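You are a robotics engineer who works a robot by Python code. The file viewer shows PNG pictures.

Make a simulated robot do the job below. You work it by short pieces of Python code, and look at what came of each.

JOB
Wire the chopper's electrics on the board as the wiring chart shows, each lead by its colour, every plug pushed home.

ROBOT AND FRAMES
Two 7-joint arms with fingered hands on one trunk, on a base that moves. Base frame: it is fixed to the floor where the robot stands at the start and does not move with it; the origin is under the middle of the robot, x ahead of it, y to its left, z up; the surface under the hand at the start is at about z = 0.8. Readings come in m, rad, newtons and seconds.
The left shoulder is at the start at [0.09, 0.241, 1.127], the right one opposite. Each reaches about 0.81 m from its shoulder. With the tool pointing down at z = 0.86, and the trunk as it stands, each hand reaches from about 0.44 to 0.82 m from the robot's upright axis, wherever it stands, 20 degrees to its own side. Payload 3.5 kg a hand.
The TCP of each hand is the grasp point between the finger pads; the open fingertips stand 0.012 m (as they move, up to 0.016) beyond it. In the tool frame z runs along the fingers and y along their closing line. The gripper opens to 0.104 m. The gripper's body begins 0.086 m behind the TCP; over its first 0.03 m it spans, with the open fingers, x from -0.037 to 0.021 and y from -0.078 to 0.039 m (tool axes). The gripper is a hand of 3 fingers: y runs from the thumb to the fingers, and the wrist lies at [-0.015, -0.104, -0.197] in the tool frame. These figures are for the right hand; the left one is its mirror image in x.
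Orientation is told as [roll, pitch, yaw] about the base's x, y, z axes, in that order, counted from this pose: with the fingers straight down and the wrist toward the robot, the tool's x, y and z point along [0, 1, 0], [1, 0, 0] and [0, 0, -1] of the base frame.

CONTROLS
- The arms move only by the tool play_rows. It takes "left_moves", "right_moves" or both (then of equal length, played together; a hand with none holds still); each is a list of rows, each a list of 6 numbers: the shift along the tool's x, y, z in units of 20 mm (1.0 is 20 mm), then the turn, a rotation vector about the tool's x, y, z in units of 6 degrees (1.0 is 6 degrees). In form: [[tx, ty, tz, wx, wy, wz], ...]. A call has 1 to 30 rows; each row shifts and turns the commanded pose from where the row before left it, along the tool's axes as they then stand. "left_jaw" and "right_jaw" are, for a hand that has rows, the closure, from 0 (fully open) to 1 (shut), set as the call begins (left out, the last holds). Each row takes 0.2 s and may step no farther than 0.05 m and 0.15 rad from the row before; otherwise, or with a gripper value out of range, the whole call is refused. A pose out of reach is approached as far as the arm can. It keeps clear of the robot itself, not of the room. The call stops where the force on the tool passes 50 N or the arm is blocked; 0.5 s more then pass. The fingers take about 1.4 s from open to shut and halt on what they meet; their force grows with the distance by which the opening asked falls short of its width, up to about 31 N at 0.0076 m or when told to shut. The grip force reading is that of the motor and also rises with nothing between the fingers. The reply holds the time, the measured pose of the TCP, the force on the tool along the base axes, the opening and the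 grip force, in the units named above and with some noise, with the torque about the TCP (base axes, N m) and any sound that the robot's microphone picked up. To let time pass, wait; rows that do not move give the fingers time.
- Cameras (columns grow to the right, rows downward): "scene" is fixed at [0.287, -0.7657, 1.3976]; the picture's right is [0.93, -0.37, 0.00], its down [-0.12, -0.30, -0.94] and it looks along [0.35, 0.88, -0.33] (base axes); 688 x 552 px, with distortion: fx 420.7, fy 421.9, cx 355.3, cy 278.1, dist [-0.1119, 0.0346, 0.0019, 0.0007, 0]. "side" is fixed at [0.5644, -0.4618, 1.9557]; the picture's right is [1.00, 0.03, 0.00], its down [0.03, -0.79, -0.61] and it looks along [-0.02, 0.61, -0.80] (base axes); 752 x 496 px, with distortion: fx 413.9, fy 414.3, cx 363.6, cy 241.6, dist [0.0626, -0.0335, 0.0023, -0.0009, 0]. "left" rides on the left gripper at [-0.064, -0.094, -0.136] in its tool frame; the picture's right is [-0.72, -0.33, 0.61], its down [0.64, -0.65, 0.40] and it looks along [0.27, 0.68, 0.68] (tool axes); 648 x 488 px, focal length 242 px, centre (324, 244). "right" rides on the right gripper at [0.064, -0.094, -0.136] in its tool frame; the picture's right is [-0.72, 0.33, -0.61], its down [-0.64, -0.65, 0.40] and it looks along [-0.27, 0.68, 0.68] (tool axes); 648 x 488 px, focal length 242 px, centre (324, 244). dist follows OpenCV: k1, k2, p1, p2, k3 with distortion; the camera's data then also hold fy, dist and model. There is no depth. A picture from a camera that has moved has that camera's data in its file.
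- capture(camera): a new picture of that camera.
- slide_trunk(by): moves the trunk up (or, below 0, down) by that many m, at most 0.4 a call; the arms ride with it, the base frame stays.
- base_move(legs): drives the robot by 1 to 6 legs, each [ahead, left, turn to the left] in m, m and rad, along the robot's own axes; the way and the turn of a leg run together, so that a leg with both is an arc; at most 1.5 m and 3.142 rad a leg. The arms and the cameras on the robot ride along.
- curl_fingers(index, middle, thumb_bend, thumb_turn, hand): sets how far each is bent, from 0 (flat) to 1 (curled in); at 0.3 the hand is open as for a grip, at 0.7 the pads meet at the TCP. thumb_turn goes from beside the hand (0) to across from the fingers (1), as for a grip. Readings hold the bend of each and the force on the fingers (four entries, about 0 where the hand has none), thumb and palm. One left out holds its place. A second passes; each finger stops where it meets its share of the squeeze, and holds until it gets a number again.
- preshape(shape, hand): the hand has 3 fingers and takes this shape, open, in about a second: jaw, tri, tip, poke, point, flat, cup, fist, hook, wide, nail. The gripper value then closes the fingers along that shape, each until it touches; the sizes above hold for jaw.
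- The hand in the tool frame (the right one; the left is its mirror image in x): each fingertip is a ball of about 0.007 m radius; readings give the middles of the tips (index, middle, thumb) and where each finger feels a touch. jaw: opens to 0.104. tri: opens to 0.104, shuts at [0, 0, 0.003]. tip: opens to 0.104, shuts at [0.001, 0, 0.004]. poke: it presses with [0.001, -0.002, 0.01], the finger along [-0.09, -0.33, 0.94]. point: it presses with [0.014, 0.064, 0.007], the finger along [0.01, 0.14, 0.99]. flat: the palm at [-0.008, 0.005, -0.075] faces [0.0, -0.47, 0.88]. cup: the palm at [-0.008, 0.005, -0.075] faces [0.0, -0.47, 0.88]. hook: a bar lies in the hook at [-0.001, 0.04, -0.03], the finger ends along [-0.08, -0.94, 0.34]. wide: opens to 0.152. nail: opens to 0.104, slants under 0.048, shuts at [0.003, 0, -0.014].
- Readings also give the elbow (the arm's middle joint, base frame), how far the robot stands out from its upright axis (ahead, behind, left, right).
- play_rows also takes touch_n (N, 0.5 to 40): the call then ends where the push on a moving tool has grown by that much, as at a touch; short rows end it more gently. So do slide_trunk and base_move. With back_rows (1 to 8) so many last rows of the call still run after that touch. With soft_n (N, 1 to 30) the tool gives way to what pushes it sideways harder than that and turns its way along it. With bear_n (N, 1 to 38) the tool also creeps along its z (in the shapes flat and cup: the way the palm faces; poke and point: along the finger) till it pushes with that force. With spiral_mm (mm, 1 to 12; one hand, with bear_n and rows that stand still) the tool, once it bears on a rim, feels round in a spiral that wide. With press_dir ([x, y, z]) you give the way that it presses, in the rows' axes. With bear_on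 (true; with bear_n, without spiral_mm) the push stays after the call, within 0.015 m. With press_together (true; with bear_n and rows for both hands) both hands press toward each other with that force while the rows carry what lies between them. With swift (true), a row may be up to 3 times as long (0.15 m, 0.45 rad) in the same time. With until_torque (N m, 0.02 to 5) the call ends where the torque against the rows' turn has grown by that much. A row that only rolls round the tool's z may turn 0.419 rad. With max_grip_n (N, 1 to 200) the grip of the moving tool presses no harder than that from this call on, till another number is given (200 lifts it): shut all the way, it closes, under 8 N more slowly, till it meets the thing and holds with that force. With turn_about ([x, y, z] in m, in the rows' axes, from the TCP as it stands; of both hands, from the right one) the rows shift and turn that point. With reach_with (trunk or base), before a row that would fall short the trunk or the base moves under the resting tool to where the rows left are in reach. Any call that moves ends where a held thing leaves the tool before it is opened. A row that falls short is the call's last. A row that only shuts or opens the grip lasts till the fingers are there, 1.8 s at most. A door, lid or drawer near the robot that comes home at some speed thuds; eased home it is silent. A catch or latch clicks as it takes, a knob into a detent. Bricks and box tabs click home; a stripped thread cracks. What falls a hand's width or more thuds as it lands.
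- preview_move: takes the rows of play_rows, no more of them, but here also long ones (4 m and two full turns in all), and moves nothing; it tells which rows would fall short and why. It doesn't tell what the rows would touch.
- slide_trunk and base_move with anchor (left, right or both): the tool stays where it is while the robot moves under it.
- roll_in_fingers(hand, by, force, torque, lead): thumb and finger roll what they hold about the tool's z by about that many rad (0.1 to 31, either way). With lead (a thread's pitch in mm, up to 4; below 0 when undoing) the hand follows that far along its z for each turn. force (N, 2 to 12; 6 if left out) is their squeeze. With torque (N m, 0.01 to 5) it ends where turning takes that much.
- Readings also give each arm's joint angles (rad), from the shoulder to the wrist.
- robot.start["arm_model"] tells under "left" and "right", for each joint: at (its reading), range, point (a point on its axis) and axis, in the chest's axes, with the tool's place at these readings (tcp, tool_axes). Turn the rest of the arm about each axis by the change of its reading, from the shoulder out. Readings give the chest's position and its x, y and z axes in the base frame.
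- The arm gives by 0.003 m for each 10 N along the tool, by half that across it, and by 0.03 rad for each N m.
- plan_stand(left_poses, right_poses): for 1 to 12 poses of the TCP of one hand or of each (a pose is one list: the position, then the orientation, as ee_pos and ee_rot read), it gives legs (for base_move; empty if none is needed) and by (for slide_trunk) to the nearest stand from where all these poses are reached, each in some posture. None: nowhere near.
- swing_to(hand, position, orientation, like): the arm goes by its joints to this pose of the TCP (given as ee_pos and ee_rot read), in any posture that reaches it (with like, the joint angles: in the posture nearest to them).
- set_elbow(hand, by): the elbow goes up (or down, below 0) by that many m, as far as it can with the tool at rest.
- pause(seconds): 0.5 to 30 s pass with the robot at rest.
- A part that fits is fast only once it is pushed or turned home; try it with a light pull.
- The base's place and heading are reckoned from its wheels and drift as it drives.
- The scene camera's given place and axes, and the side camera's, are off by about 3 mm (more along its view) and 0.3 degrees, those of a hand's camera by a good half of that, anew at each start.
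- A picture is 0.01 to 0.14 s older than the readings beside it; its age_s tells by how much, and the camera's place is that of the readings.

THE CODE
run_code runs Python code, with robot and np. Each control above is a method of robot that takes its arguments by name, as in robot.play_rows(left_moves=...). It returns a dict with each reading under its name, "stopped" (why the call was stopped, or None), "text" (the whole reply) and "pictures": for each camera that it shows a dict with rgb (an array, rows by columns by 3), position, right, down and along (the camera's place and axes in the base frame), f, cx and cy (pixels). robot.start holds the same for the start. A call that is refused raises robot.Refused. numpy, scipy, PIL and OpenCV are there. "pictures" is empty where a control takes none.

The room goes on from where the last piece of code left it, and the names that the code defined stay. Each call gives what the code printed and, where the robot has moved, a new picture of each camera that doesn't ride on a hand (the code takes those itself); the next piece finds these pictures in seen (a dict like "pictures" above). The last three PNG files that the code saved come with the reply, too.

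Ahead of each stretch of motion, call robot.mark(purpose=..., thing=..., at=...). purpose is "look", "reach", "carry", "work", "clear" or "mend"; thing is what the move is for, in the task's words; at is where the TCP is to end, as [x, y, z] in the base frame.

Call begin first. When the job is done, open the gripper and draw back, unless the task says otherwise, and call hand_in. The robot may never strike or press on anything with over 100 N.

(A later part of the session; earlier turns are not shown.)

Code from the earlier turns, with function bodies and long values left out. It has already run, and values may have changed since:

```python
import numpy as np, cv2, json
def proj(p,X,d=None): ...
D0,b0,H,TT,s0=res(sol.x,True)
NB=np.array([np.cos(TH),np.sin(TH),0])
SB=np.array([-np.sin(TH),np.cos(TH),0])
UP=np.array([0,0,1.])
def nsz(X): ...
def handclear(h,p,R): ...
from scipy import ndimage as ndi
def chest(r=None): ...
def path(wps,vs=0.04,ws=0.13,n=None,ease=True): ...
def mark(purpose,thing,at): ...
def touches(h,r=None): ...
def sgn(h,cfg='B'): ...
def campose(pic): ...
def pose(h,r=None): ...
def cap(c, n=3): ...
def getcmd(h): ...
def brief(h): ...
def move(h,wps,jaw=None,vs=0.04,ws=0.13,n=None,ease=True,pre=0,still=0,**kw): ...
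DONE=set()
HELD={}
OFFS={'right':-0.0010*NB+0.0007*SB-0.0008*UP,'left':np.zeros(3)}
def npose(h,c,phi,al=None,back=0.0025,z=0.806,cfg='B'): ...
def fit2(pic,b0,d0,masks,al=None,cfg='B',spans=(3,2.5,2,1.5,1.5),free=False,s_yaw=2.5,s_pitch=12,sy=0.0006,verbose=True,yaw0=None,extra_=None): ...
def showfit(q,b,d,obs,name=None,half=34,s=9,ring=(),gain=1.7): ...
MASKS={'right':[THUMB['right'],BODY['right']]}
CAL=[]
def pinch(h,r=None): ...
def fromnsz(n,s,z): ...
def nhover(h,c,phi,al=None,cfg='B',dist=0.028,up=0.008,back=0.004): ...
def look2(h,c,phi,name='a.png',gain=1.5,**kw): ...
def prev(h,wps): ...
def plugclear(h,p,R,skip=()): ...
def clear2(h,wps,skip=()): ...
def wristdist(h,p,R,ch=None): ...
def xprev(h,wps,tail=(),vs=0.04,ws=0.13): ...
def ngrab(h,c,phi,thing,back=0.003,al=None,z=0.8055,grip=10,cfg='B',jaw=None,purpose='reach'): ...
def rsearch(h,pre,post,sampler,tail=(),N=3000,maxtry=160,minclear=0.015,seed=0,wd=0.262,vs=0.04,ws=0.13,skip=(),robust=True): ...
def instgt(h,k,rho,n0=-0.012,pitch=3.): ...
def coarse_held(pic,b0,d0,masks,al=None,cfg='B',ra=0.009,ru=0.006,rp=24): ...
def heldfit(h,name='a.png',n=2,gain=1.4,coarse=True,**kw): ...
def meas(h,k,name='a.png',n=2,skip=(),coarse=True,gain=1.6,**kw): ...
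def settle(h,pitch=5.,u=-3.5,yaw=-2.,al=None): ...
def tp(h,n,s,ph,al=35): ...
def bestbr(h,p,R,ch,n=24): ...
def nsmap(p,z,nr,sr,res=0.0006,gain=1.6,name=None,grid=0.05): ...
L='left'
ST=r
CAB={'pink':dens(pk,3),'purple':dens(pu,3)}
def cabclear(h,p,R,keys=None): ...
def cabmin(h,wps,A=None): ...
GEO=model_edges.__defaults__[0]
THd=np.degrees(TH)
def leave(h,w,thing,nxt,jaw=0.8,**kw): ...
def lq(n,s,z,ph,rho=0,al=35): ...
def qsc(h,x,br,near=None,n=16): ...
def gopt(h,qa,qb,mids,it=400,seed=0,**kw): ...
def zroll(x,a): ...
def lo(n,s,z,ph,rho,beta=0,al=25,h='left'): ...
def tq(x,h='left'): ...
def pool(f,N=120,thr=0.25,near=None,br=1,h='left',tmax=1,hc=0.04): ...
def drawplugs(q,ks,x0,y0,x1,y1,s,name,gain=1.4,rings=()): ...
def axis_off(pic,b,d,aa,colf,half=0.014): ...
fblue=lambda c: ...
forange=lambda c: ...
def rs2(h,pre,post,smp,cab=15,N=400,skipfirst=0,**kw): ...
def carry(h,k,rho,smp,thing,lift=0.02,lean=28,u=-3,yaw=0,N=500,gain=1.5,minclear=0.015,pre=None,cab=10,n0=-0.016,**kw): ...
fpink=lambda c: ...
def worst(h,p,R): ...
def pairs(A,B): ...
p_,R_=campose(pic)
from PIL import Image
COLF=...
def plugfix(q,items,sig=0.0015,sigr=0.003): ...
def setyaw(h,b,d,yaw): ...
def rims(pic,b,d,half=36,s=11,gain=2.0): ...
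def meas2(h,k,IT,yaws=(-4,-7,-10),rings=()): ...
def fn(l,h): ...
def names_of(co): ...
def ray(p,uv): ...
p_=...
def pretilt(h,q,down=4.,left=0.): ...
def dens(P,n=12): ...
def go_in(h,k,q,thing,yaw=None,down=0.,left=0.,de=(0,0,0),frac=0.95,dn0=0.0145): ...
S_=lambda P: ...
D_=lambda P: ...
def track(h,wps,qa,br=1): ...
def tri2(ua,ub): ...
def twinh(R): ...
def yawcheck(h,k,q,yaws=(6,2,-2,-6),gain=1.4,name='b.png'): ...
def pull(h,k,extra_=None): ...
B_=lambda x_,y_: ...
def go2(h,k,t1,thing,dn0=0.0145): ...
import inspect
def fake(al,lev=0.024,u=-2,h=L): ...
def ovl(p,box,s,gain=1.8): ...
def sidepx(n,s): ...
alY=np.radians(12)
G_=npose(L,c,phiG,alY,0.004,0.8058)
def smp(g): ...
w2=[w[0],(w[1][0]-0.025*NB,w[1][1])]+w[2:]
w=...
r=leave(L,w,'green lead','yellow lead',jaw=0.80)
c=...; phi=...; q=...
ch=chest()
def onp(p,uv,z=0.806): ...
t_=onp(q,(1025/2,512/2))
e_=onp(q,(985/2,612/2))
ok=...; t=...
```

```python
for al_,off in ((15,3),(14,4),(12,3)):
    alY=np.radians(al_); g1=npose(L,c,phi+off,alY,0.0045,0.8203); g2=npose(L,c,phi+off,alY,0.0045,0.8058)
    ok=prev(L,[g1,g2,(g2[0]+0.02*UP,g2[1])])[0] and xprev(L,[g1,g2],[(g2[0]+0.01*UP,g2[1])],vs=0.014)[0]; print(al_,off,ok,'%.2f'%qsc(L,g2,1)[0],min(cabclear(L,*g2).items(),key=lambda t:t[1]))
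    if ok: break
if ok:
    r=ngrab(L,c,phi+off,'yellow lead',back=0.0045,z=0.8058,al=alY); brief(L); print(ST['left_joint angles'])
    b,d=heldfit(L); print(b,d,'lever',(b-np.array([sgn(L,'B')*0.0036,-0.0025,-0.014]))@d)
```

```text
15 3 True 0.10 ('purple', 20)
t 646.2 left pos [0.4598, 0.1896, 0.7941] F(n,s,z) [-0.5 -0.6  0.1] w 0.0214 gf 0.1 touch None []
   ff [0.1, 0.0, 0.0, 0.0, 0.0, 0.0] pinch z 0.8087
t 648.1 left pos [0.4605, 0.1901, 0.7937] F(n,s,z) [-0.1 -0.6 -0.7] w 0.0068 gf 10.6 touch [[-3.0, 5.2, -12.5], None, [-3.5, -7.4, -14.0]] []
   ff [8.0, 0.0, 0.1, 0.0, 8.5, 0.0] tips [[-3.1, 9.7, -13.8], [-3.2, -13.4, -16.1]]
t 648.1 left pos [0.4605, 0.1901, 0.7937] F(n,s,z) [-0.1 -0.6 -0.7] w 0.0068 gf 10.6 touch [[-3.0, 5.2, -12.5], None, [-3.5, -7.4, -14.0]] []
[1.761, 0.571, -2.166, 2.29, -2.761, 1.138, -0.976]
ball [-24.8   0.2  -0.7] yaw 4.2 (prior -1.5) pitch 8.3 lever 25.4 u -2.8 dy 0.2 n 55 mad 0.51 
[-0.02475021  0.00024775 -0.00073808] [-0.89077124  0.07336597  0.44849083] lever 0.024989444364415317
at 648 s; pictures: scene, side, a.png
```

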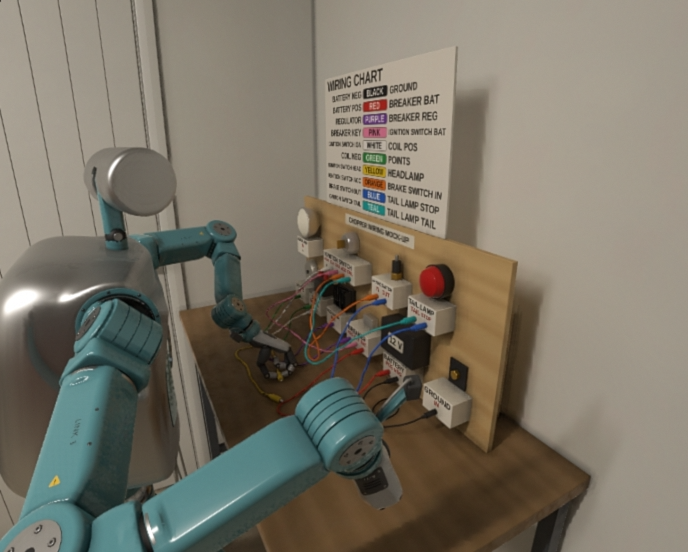

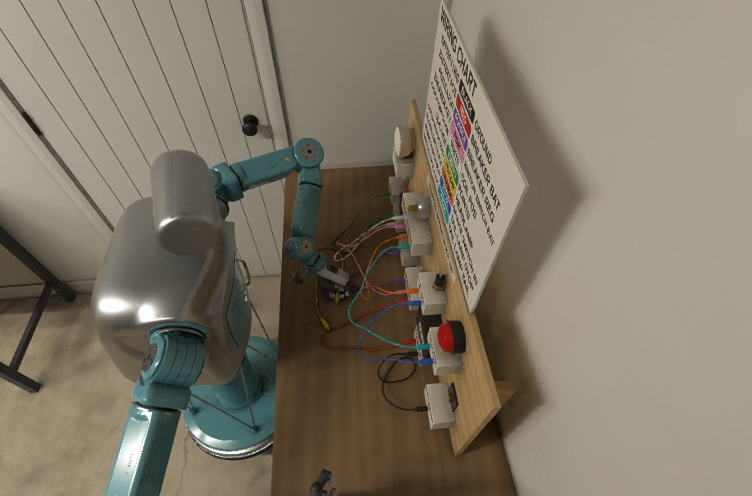

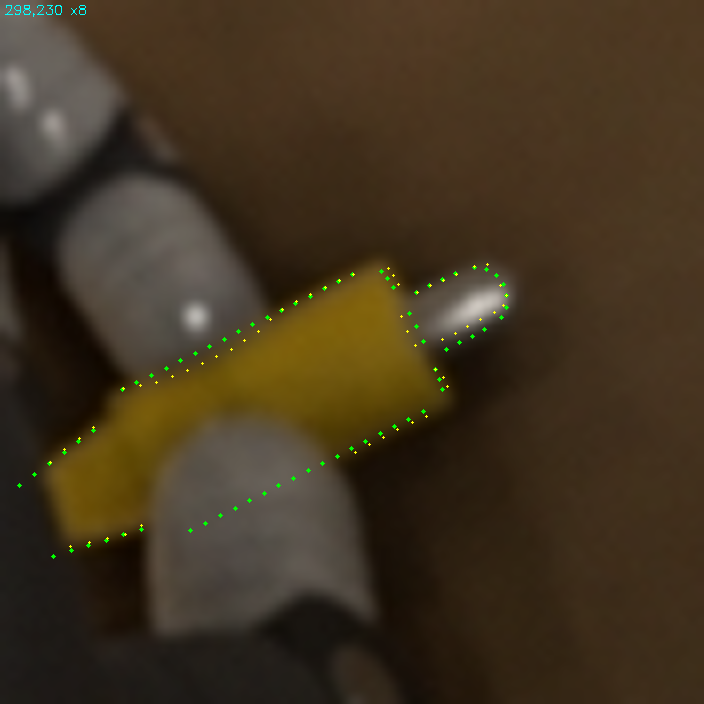

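```python
print(OFFS); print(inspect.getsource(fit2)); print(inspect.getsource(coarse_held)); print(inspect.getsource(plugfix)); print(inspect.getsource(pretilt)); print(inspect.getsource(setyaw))
HELD[L]=fake(14,0.0245,-1)
b,d=heldfit(L,al=np.radians(15),coarse=False); print(b,d)
p_,R_=pose(L); print('ball world',p_+R_@b,'axis',R_@d)
```

```text
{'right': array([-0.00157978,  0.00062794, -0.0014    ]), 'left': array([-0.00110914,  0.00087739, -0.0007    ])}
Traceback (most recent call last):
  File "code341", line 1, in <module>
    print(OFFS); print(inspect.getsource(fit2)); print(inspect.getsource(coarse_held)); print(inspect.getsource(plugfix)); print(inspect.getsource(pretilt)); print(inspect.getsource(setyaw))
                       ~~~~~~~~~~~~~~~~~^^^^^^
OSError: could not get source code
at 648 s; pictures: none, as the robot has not moved
```

```python
HELD[L]=fake(14,0.0245,-1)
b,d=heldfit(L,al=np.radians(15),coarse=False); print(b,d)
p_,R_=pose(L); print('ball world',p_+R_@b,'axis',R_@d)
```

```text
ball [-26.9  -3.5  -5.5] yaw -4.5 (prior -0.6) pitch 0.9 lever 25.1 u -3.2 dy 0.3 n 56 mad 0.30 
[-0.02688601 -0.00351784 -0.00551577] [-0.9670804  -0.07855199  0.24204357]
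ball world [0.45748215 0.16529473 0.80745291] axis [-0.03672789 -0.99913864  0.01931431]
at 648 s; pictures: a.png
```

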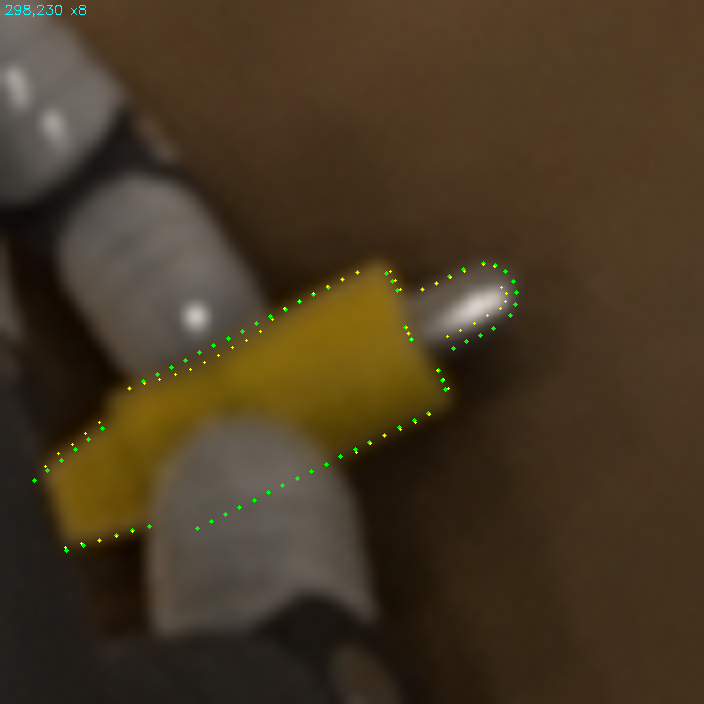

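```python
HOOK=fromnsz(-0.2,0.395,0.812)
def leadclear(wps,A,keys=('white','white2','pink','pink2')):
    ps=path([A]+wps,vs=0.015,ws=0.06,ease=False); b,d=HELD[L]; C=np.vstack([CAB[k] for k in keys]); out=[]
    for p,R in ps:
        T=p+R@(b-0.065*d); X=T+(HOOK-T)*np.linspace(0,1,40)[:,None]; out.append(np.linalg.norm(X[:,None]-C[None],axis=2).min())
    return np.array(out)
settle(L,pitch=35-11,u=-3,yaw=-2); p0,Ra=getcmd(L); pre=[(p0+0.018*UP-0.008*NB,Ra)]
rho=48; tgt=instgt(L,'i_head',rho,n0=-0.02); post=[(tgt[0]-0.03*NB,tgt[1]),tgt]
print('home',handclear(L,tgt[0]+0.027*NB,tgt[1]),plugclear(L,tgt[0]+0.027*NB,tgt[1]),cabclear(L,tgt[0]+0.027*NB,tgt[1]),cabclear(L,*post[0]))
def smp0(g):
    U_=g.uniform
    return [lq(U_(-0.285,-0.255),U_(0.21,0.25),U_(0.85,0.89),U_(-92,-75),U_(15,32),U_(8,14)),
            lq(U_(-0.29,-0.245),U_(0.29,0.36),U_(0.94,1.0),U_(-65,-40),U_(42,58),U_(8,14)),
            lq(U_(-0.2,-0.15),U_(0.37,0.41),U_(1.02,1.05),U_(-28,-10),U_(45,55),U_(10,14))]
g=np.random.default_rng(1); good=[]
for i in range(250):
    v=smp0(g); lc=leadclear(v+[post[0]],pre[0]).min()
    if lc>0.012 and cabmin(L,v+[post[0]],A=pre[0])>=12: good.append(v)
print(len(good))
it=iter(good); w=rsearch(L,pre,post,lambda g:next(it),N=len(good),tail=[(tgt[0]+0.036*NB,tgt[1])],minclear=0.012)
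if w:
    print(clear2(L,w),cabmin(L,w)); print((leadclear(w[1:],w[0])*1e3).round())
    tr=track(L,path([getcmd(L)]+w,ease=False)[::2],np.array(ST['left_joint angles'])); print([round(float(t[0]),2) for t in tr] if tr else None)
```

```text
home 0.008869543565393295 0.01794357528778477 {'pink': 55, 'purple': 155, 'blue': 290, 'orange': 84, 'teal': 122, 'white': 30, 'green': 168, 'purple2': 253, 'white2': 203, 'pink2': 129, 'green2': 235} {'pink': 53, 'purple': 157, 'blue': 291, 'orange': 87, 'teal': 121, 'white': 29, 'green': 170, 'purple2': 241, 'white2': 165, 'pink2': 90, 'green2': 220}
143
try 1 rows 19 [([-0.264, 0.213, 0.852], [-86.0, 22.0]), ([-0.277, 0.338, 0.964], [-64.0, 46.0]), ([-0.18, 0.363, 1.024], [-37.0, 50.0])]
[(1, 99), (15, 99), (29, 99), (38, 99), (46, 99), (59, 99), (78, 99), (99, 99), (119, 99), (139, 99), (156, 99), (176, 99), (159, 99), (137, 99), (118, 99), (101, 99), (87, 76), (76, 48), (50, 26), (35, 19)] 15
[62. 60. 58. 56. 54. 52. 50. 48. 45. 42. 41. 41. 42. 45. 49. 54. 59. 64.
 67. 70. 71. 71. 70. 68. 66. 64. 62. 60. 59. 57. 56. 55. 52. 49. 45. 40.
 35. 32. 30.]
[0.09, 0.24, 0.26, 0.2, 0.24, 0.33, 0.55, 0.57, 0.53]
at 648 s; pictures: scene, side
```

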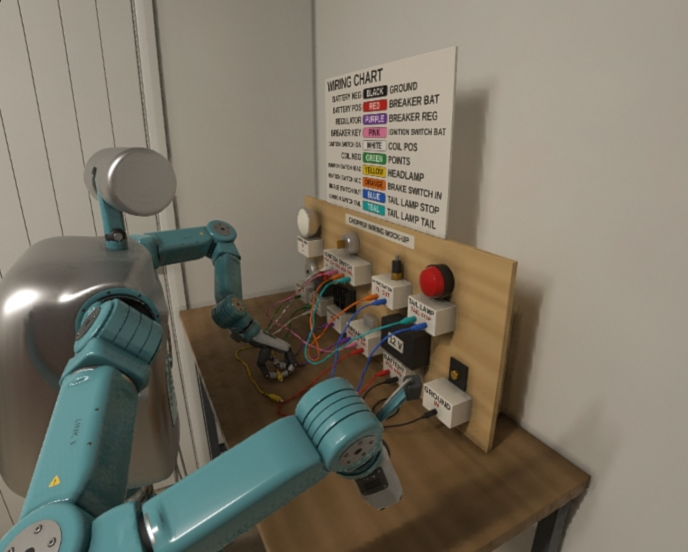

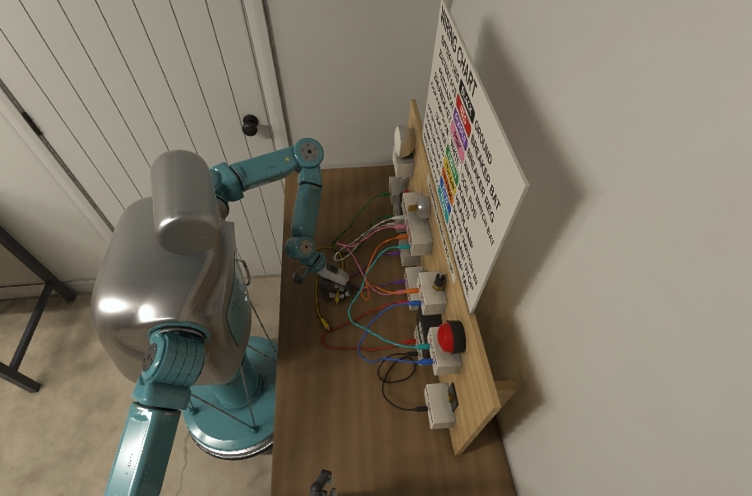

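```python
k='i_head'; mark('carry','yellow lead',tgt[0]); r=move(L,w,max_grip_n=10); print(r['stopped'],ST['left_joint angles'])
if not r['stopped'] and touches(L) is not None:
    e,q,o=meas(L,k,gain=1.3,al=np.radians(12))
    Image.fromarray(np.clip(q['rgb']*1.2,0,255).astype(np.uint8)).resize((1296,976),Image.BICUBIC).save('c.png')
    yawcheck(L,k,q,gain=1.3)
```

```text
t 652.6 left pos [0.6092, 0.3514, 1.0233] F(n,s,z) [ 0.8  0.3 -0.6] w 0.0062 gf 10.2 touch [[-1.6, 5.2, -11.9], None, [-3.1, -6.6, -12.7]] []
None [2.224, 0.771, -1.911, 1.503, -1.187, 1.365, -0.744]
no holes seen
ball [-26.9  -3.6  -5.9] yaw -4.6 (prior -1.8) pitch -0.6 lever 25.2 u -3.3 dy -0.2 n 57 mad 0.33 
ball-hole [-19.7  -1.5  -0.4] axis s,z deg [-2.9  0.5]
6 [-20.6  -3.7  -8.7] [ -7.6 -17.6]
2 [-20.2  -2.9  -5.5] [ -5.9 -10.9]
-2 [-19.9  -2.1  -2.4] [-4.1 -4. ]
-6 [-19.6  -1.2   0.7] [-2.3  3.1]
at 653 s; pictures: scene, side, a.png, c.png, b.png
```

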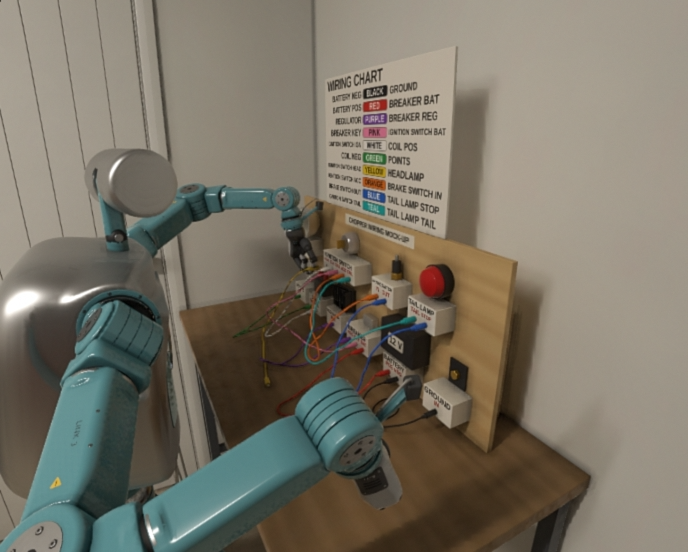

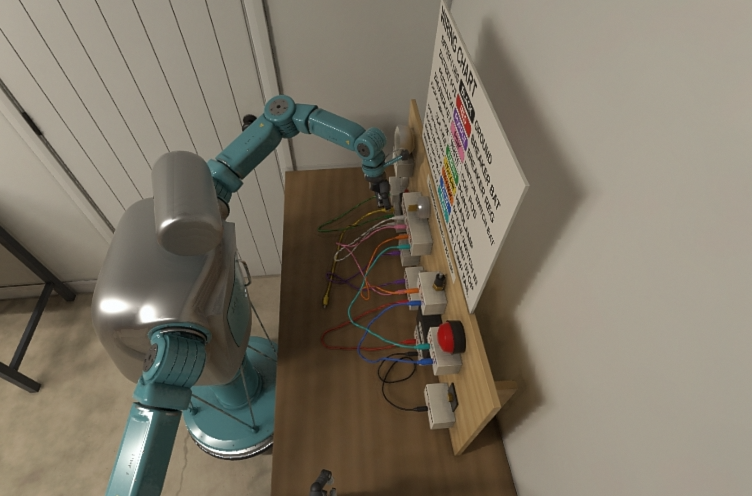

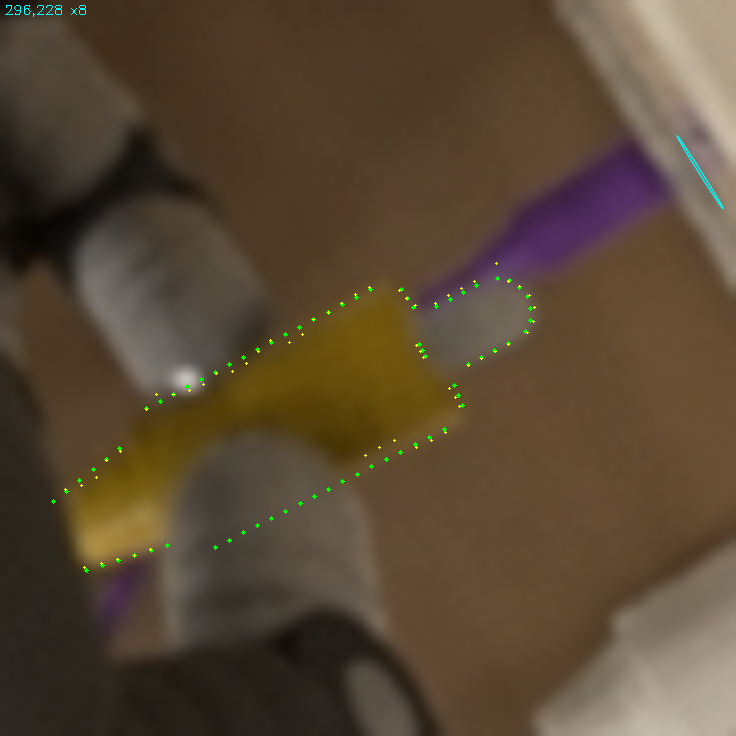

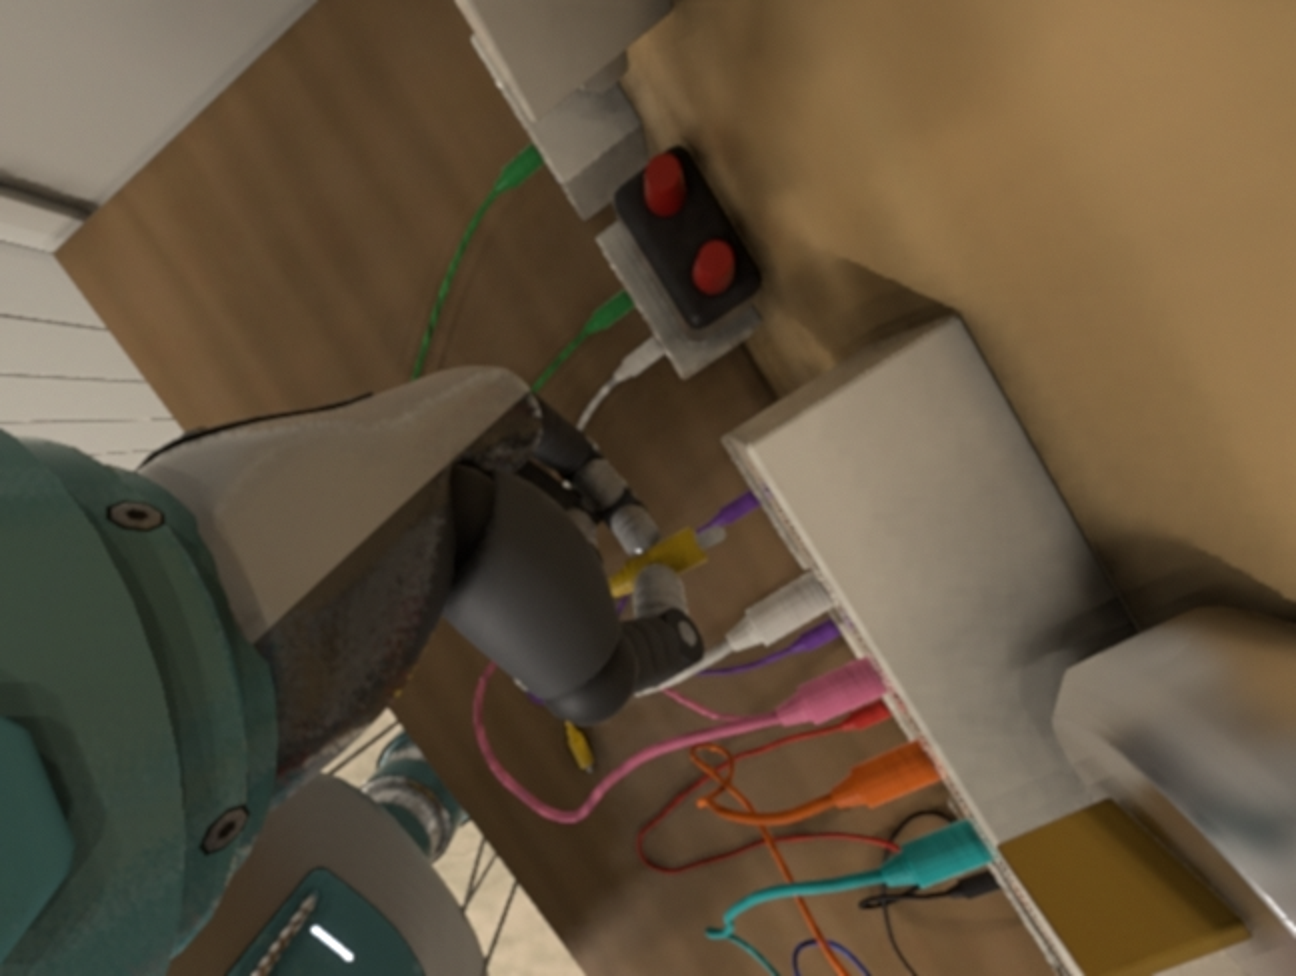

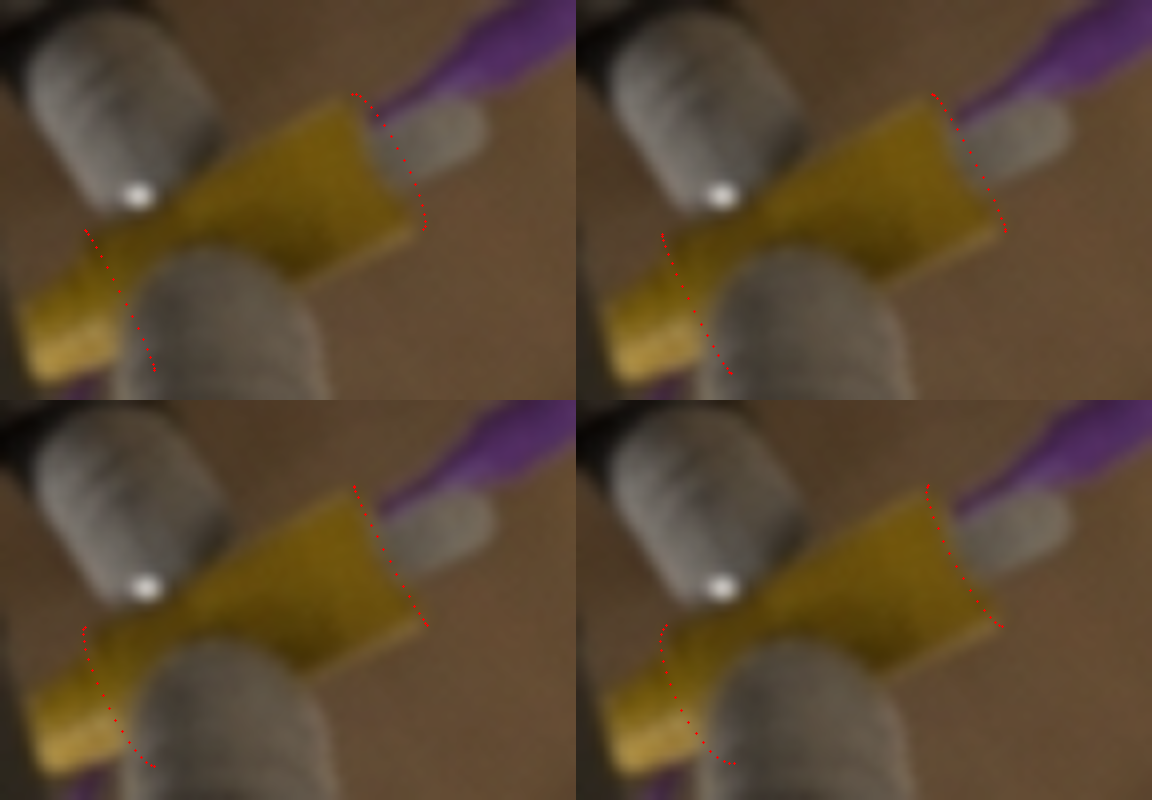

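```python
print(COLF.keys())
ps_=cap('side',6); pc_=cap('scene',6)
a=nsmap(ps_,0.806,(-0.32,0.0),(0.12,0.64),res=0.00045,gain=1.9,name='b.png',grid=0.05)
Image.fromarray(np.clip(pc_['rgb'][250:410,210:370]*2.0,0,255).astype(np.uint8)).resize((1120,1120),Image.BICUBIC).save('c.png')
print(CAL[-12:])
```

```text
dict_keys(['orange', 'pink', 'red', 'purple', 'blue', 'teal'])
[{'h': 'left', 'k': 'c_pos', 'cmd': array([-14.2,  -1.8,   3.4]), 'meas': array([-13.8,   2.1,   2.2]), 'F': array([-5.2,  3. , -5.2])}, {'h': 'left', 'k': 'c_pos', 'cmd': array([-19.9,  -2.3,   2.6]), 'meas': array([-17.5,  -0.1,   2.8]), 'F': array([ 2.8,  0.4, -2.5])}, {'h': 'left', 'k': 'i_ign', 'cmd': array([-20.2,   2.4,   2.4]), 'meas': array([-20.8,   2.5,   4.9]), 'F': array([-3. ,  0.4,  0.3])}, {'h': 'left', 'k': 'i_ign', 'cmd': array([-7.3,  2.1,  1.8]), 'meas': array([-13.4,   1.4,   4. ]), 'F': array([-16.9,   0.1,   1.4])}, {'h': 'left', 'k': 'i_ign', 'cmd': array([-16. ,   2. ,   3.1]), 'meas': array([-13.9,   2.1,   4.5]), 'F': array([ 2.7, -2.7, -0.1])}, {'h': 'left', 'k': 'c_neg', 'cmd': array([-22.3,   0.6,   6.1]), 'meas': array([-22. ,   2.3,   7. ]), 'F': array([-5. ,  1.2,  0.6])}, {'h': 'left', 'k': 'c_neg', 'cmd': array([-10.6,   1. ,   5.4]), 'meas': array([-15.3,   1.7,   4. ]), 'F': array([-15. ,  -1.5,  -0.1])}, {'h': 'left', 'k': 'c_neg', 'cmd': array([-14.3,   1.5,   6.5]), 'meas': array([-14.9,   2.1,   4.3]), 'F': array([-3. ,  2.9, -5.2])}, {'h': 'left', 'k': 'c_neg', 'cmd': array([-21.1,   0.1,   6. ]), 'meas': array([-16.8,  -0.2,   6.5]), 'F': array([ 6.5,  2.1, -3.3])}, {'h': 'left', 'k': 'points', 'cmd': array([-21.6,   4.9,   3.6]), 'meas': array([-21. ,   4.9,   2.5]), 'F': array([-3.4,  0.6,  0.8])}, {'h': 'left', 'k': 'points', 'cmd': array([-9.9,  4.7,  3.5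]), 'meas': array([-14.6,   5.7,   2.9]), 'F': array([-18.4,  -6.9,   2. ])}, {'h': 'left', 'k': 'points', 'cmd': array([-19.5,   3.2,   4.7]), 'meas': array([-16.4,   2.2,   4.5]), 'F': array([ 5.7, -0.8,  1.6])}]
at 653 s; pictures: b.png, c.png
```

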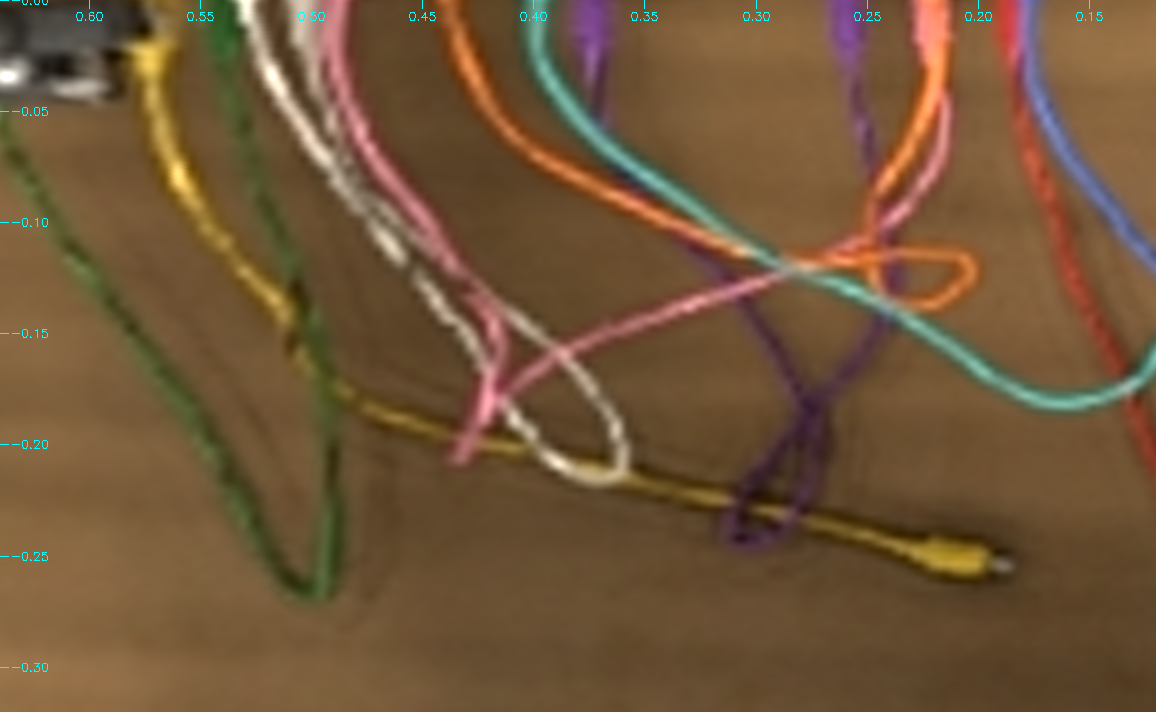

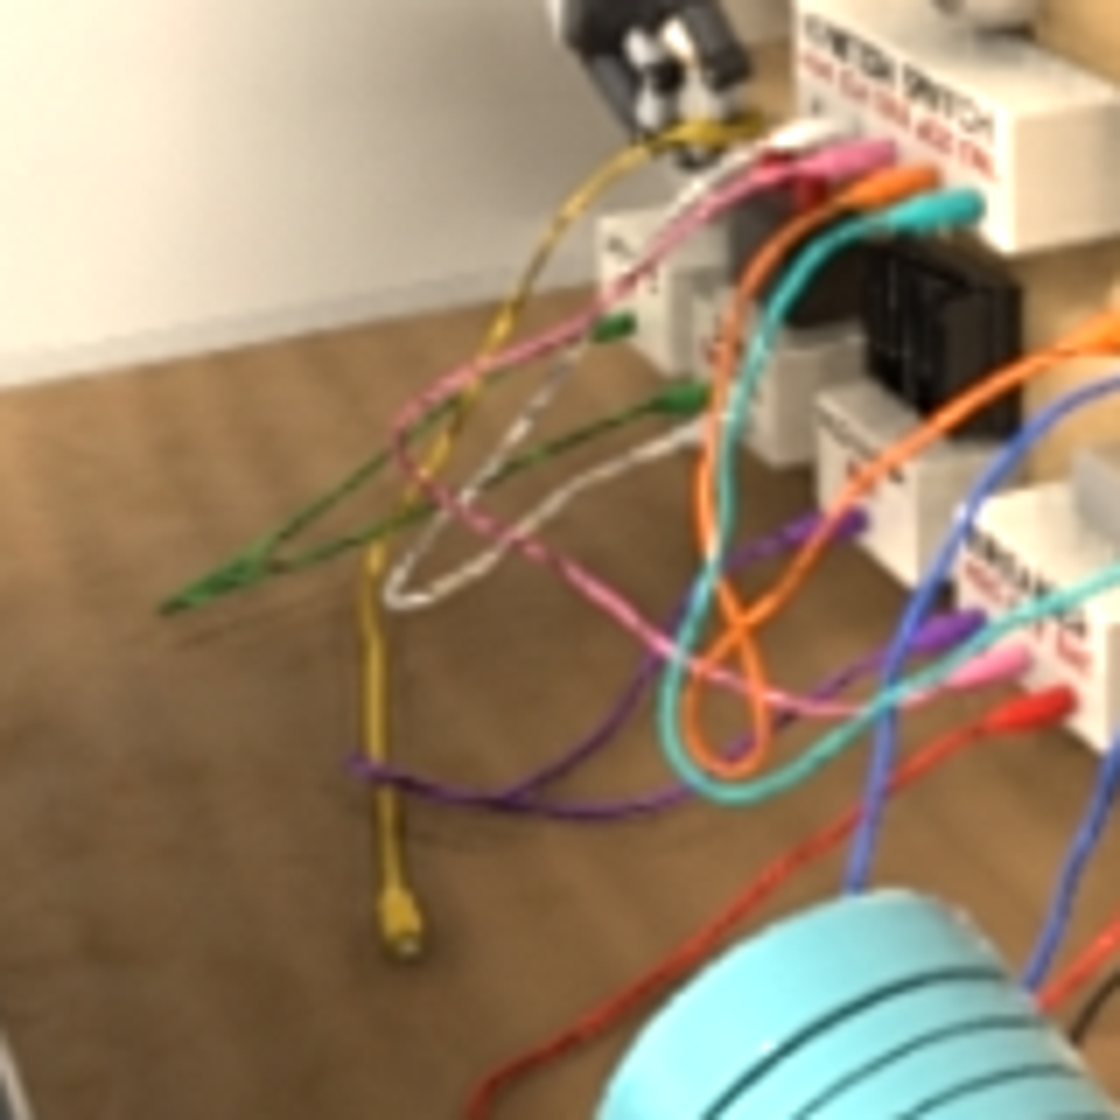

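```python
COLF['white']=lambda c:c[:,2]
aa=(0.010,0.015,0.020)
IT=[('i_ign','white',aa),('i_bat','pink',aa),('i_acc','orange',aa),('i_tail','teal',aa)]
pic=cap(L,4); q=dict(pic); q['position']=np.array(pic['position'])+0.5*OFFS[L]
x=plugfix(q,IT); q['position']=q['position']+x[0]*SB+x[1]*UP
p,R=campose(q); print('true-cmd',((nsz(p)-nsz(getcmd(L)[0]))[0]*1e3).round(1),'meas-cmd',((nsz(pose(L)[0])-nsz(getcmd(L)[0]))[0]*1e3).round(1))
b,d=HELD[L]; b,d,obs=fit2(q,b,d,MASKS[L],spans=(2,1.5,1.5),al=np.radians(13)); HELD[L]=(b,d)
yawcheck(L,k,q,yaws=(-2,-4,-6,-8),gain=1.5)
showfit(q,b,d,obs,'a.png',half=80,s=6,ring=[H[j] for j in('i_head','i_ign','i_bat')],gain=1.4)
print('pinch-hole',((nsz(p+R@pinch(L))-nsz(H[k]))[0]*1e3).round(1))
```

```text
i_ign [2.7  2.26 2.57] nrm s,z [-0.9   0.43] dist 0.173
i_bat [ 1.18  0.29 -0.51] nrm s,z [-0.81  0.58] dist 0.192
i_acc [-0.78 -0.69 -0.93] nrm s,z [-0.73  0.69] dist 0.215
i_tail [0.64 0.49 0.65] nrm s,z [-0.65  0.76] dist 0.241
cam shift s,z mm [1.48 0.76] rot deg -0.00 res [-2.   0.6  1.6 -0.3  1.   0.5 -0. ]
true-cmd [-1.4  1.6 -0.3] meas-cmd [-0.9 -0.4 -0.7]
ball [-26.9  -3.6  -5.8] yaw -4.6 (prior -1.9) pitch 0.4 lever 25.2 u -3.3 dy -0.2 n 55 mad 0.33 
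-2 [-19.6  -0.7  -2.2] [-4.2 -4. ]
-4 [-19.4  -0.3  -0.6] [-3.3 -0.5]
-6 [-19.2   0.1   1. ] [-2.3  3. ]
-8 [-19.1   0.6   2.6] [-1.4  6.5]
pinch-hole [-45.    3.7   1.7]
at 653 s; pictures: b.png, a.png
```

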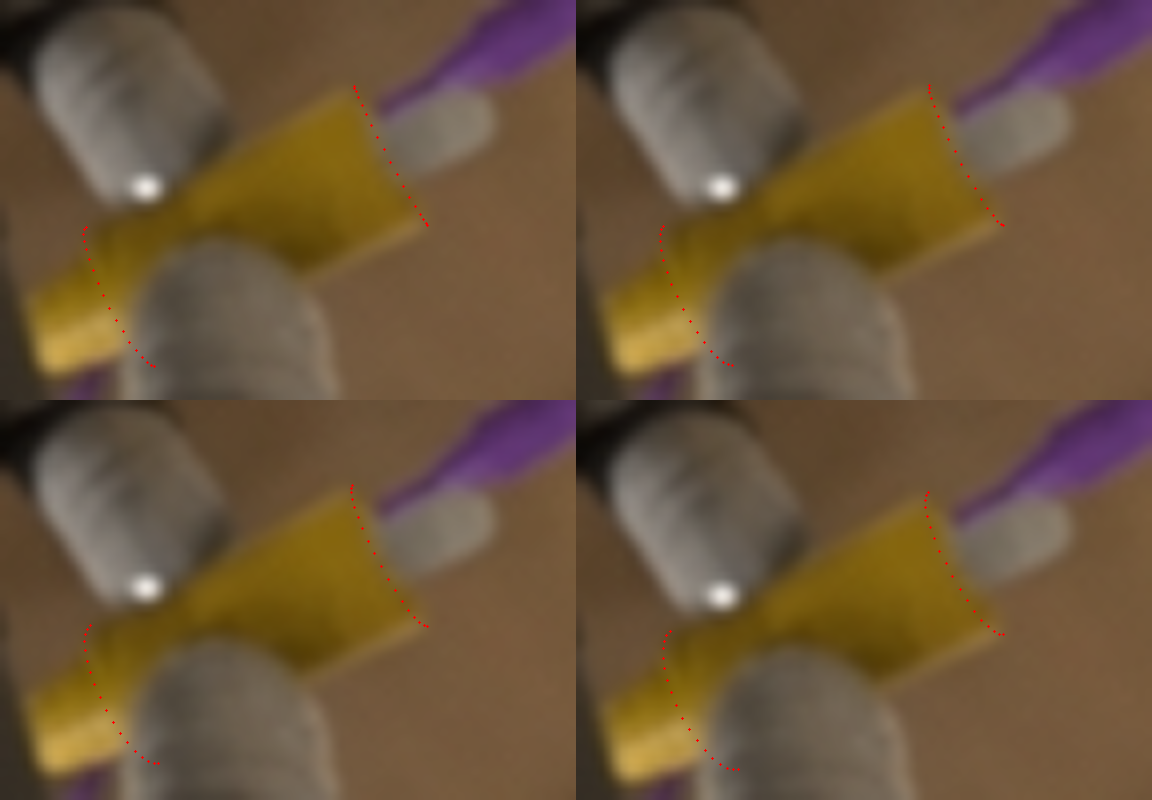

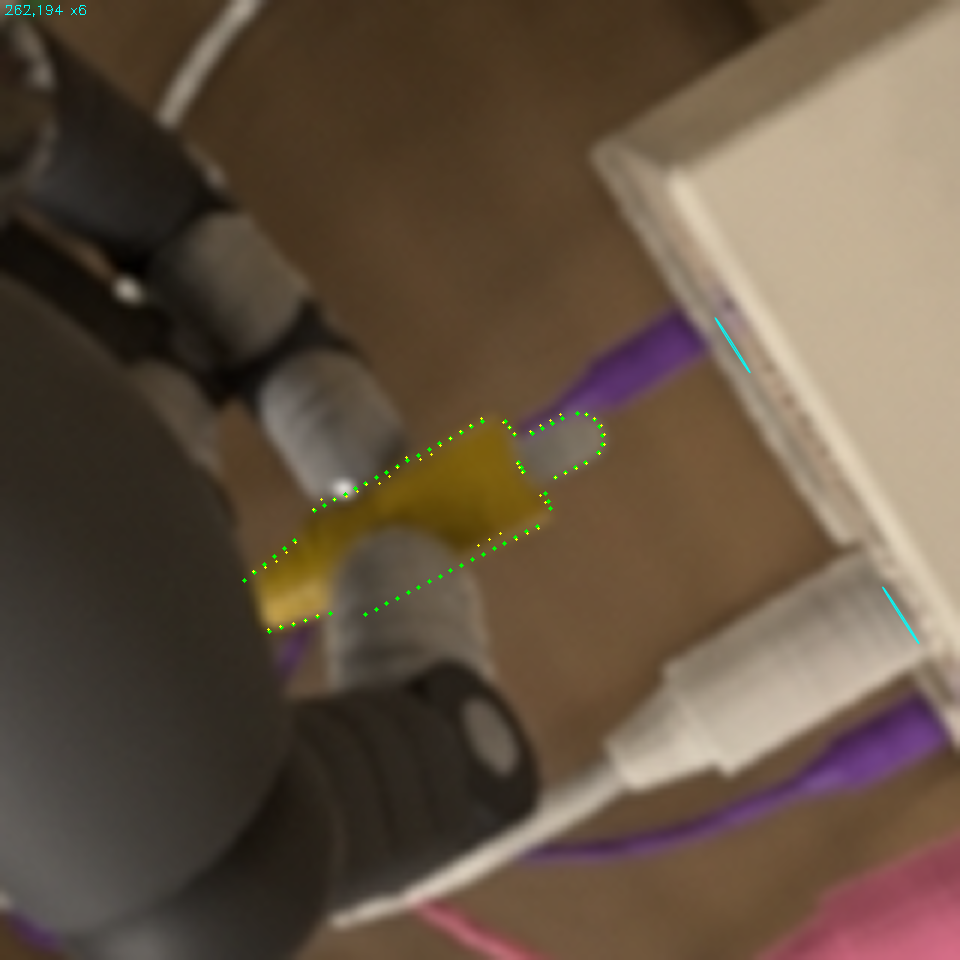

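```python
COLF['white']=lambda c:np.clip(c[:,2]/(c[:,0]+1)-0.55,0,0.2)
IT=[('i_ign','white',(0.008,0.013,0.018,0.023)),('i_bat','pink',(0.016,0.020,0.024)),('i_acc','orange',aa),('i_tail','teal',aa)]
q=dict(pic); q['position']=np.array(pic['position'])+0.5*OFFS[L]
x=plugfix(q,IT); q['position']=q['position']+x[0]*SB+x[1]*UP
p,R=campose(q); print('true-cmd',((nsz(p)-nsz(getcmd(L)[0]))[0]*1e3).round(1))
x0,y0,s_=335,225,5; a=np.ascontiguousarray(cv2.resize(np.clip(q['rgb'][y0:y0+230,x0:x0+190]*1.4,0,255).astype(np.uint8),None,fx=s_,fy=s_,interpolation=cv2.INTER_CUBIC))
for j in('i_head','i_ign','i_bat','i_acc','i_tail'):
    nr=np.cross(NB,H[j]-q['position']); nr/=np.linalg.norm(nr)
    for sg in(-1,1):
        for u in proj(q,H[j]-np.linspace(0,0.026,14)[:,None]*NB+sg*GEO['RB']*nr): cv2.circle(a,(int((u[0]-x0+.5)*s_),int((u[1]-y0+.5)*s_)),1,(0,255,0),-1)
Image.fromarray(a).save('a.png')
for yw in(-4,-5,-6):
    bb,dd=setyaw(L,b,d,yw); print(yw,((nsz(p+R@bb)-nsz(H[k]))[0]*1e3).round(1),np.degrees(np.array([SB,UP])@R@dd).round(1))
```

```text
i_ign [1.66 1.82 1.49 1.62] nrm s,z [-0.9   0.43] dist 0.173
i_bat [ 0.11 -0.51 -0.49] nrm s,z [-0.81  0.58] dist 0.192
i_acc [-0.78 -0.69 -0.93] nrm s,z [-0.73  0.69] dist 0.215
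i_tail [0.64 0.49 0.65] nrm s,z [-0.65  0.76] dist 0.241
cam shift s,z mm [0.81 0.53] rot deg -0.00 res [-1.5  0.8  1.2 -0.5  0.5  0.4 -0. ]
true-cmd [-1.4  0.9 -0.5]
-4 [-19.4  -1.   -0.8] [-3.3 -0.5]
-5 [-19.3  -0.8  -0. ] [-2.8  1.2]
-6 [-19.2  -0.5   0.7] [-2.3  3. ]
at 653 s; pictures: a.png
```

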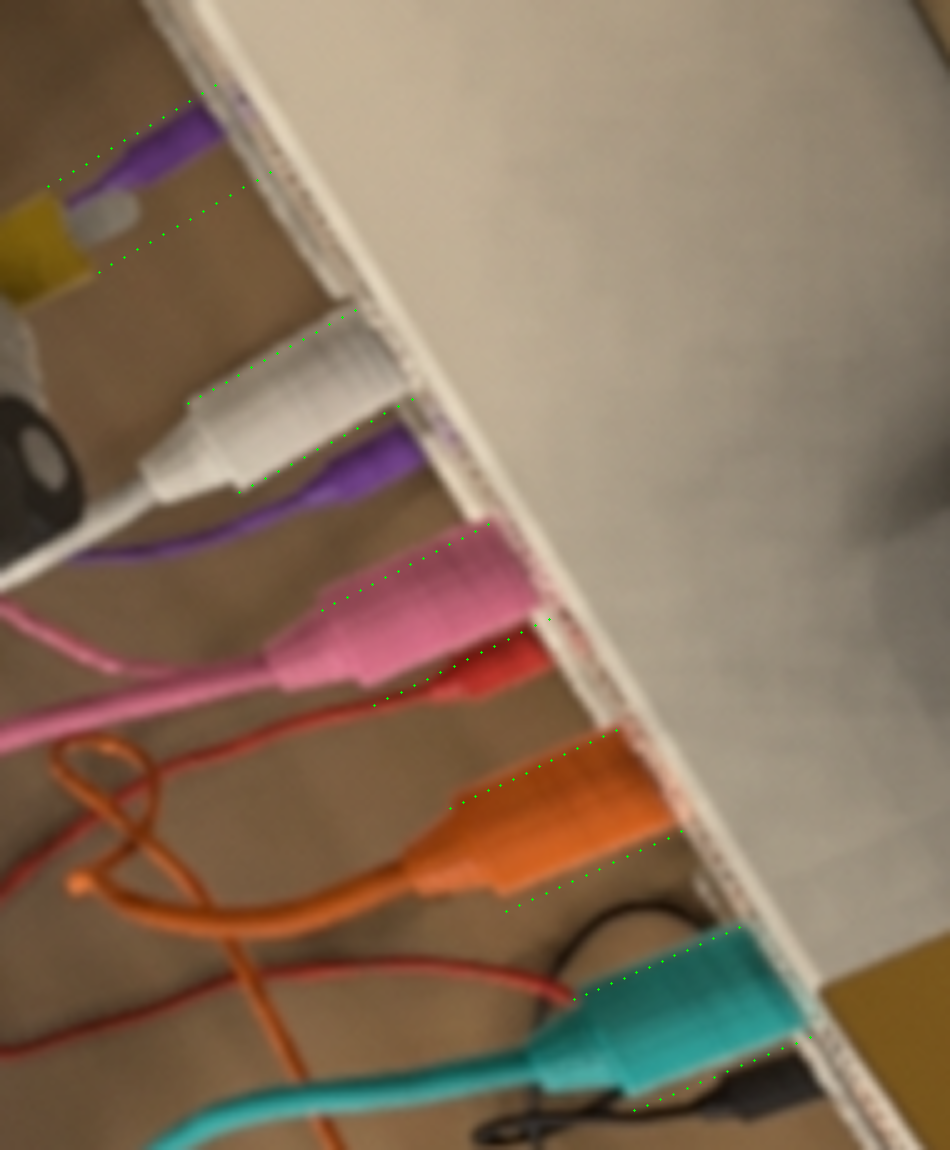

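```python
def edge_off(q,k,aa):
    eye=np.array(q['position']); nr=np.cross(-NB,H[k]-eye); nr/=np.linalg.norm(nr); tt=np.arange(-0.012,0.01201,0.0001); out=[]
    img=np.sqrt(q['rgb'].astype(np.float32)+4)
    for a_ in aa:
        G=0
        for da in(-0.001,0,0.001):
            uv=proj(q,H[k]-(a_+da)*NB+tt[:,None]*nr).astype(np.float32); c_=cv2.remap(img,uv[None,:,0],uv[None,:,1],cv2.INTER_CUBIC)[0]; G=G+np.gradient(ndi.gaussian_filter1d(c_,4,axis=0),axis=0)
        G=np.linalg.norm(G,axis=1); lo_=np.where((tt>-0.0105)&(tt<-0.003),G,0).argmax(); hi_=np.where((tt<0.0105)&(tt>0.003),G,0).argmax(); out.append(((tt[lo_]+tt[hi_])/2,tt[hi_]-tt[lo_]))
    return np.array(out),nr
q0=dict(pic); q0['position']=np.array(pic['position'])+0.5*OFFS[L]
for j in('i_ign','i_bat','i_acc','i_tail'):
    o_,nr=edge_off(q0,j,(0.005,0.009,0.013,0.017,0.021)); print(j,(o_[:,0]*1e3).round(1),(o_[:,1]*1e3).round(1),np.round([nr@SB,nr[2]],2), nsz(H[j])[0].round(4))
print(nsz(H['i_head'])[0].round(4))
```

```text
i_ign [-0.4 -0.3 -0.1  0.1  0.2] [13.7 13.7 13.7 13.6 13.6] [-0.9   0.43] [-0.      0.3362  1.0336]
i_bat [-1.  -1.2 -1.4 -1.6 -1.9] [14.2 14.  14.1 13.6 13.8] [-0.81  0.58] [-0.      0.3002  1.0336]
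i_acc [-0.3 -0.5  1.8 -0.7 -0.8] [12.6 12.5 17.3 12.4 12.4] [-0.73  0.69] [-0.      0.2642  1.0336]
i_tail [-0.4  0.1  0.1  0.4  0.9] [14.9 13.5 13.8 14.9 16.1] [-0.65  0.76] [-0.      0.2282  1.0336]
[-0.      0.3722  1.0336]
at 653 s; pictures: none, as the robot has not moved
```

```python
q=dict(q0); q['position']=q0['position']-0.00042*SB+0.00028*UP
ok=go_in(L,'i_head',q,'yellow lead',yaw=-5,down=3,left=1.5); print(ok,len(DONE))
```

```text
e [-19.3  -2.   -0.3] [-2.8  1.2]
clear 2.4 19.4 every row is in reach
t 653.9 left pos [0.6302, 0.3556, 1.0269] F(n,s,z) [-4.9 -0.8  0.9] w 0.0062 gf 14.0 touch [[-2.4, 4.3, -11.2], None, [-4.1, -8.5, -11.9]] []
   ff [13.2, 0.0, 0.0, 0.0, 13.4, 0.0]
{'h': 'left', 'k': 'i_head', 'cmd': array([-21. ,   1.6,   4.1]), 'meas': array([-22.6,   0.1,   4.7]), 'F': array([-4.9, -0.8,  0.9])}
t 655.2 left pos [0.6392, 0.3563, 1.027] F(n,s,z) [-17.8  -1.9  -1.1] w 0.0055 gf 29.3 touch [[-0.5, 5.4, -11.2], None, [-3.2, -6.7, -10.4]] ['heard: snap']
{'h': 'left', 'k': 'i_head', 'cmd': array([-8.8,  2.2,  3.8]), 'meas': array([-14.7,   1.9,   4.3]), 'F': array([-17.8,  -1.9,  -1.1])}
t 656.0 left pos [0.6377, 0.3561, 1.0265] F(n,s,z) [ 1.9  0.1 -0.5] w 0.0047 gf 15.0 touch [[-0.8, 5.1, -10.6], None, [-2.9, -7.0, -12.4]] []
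{'h': 'left', 'k': 'i_head', 'cmd': array([-18.5,   0.7,   4.1]), 'meas': array([-16.4,   0.7,   5.2]), 'F': array([ 1.9,  0.1, -0.5])}
held True
True 19
at 656 s; pictures: scene, side, a.png
```

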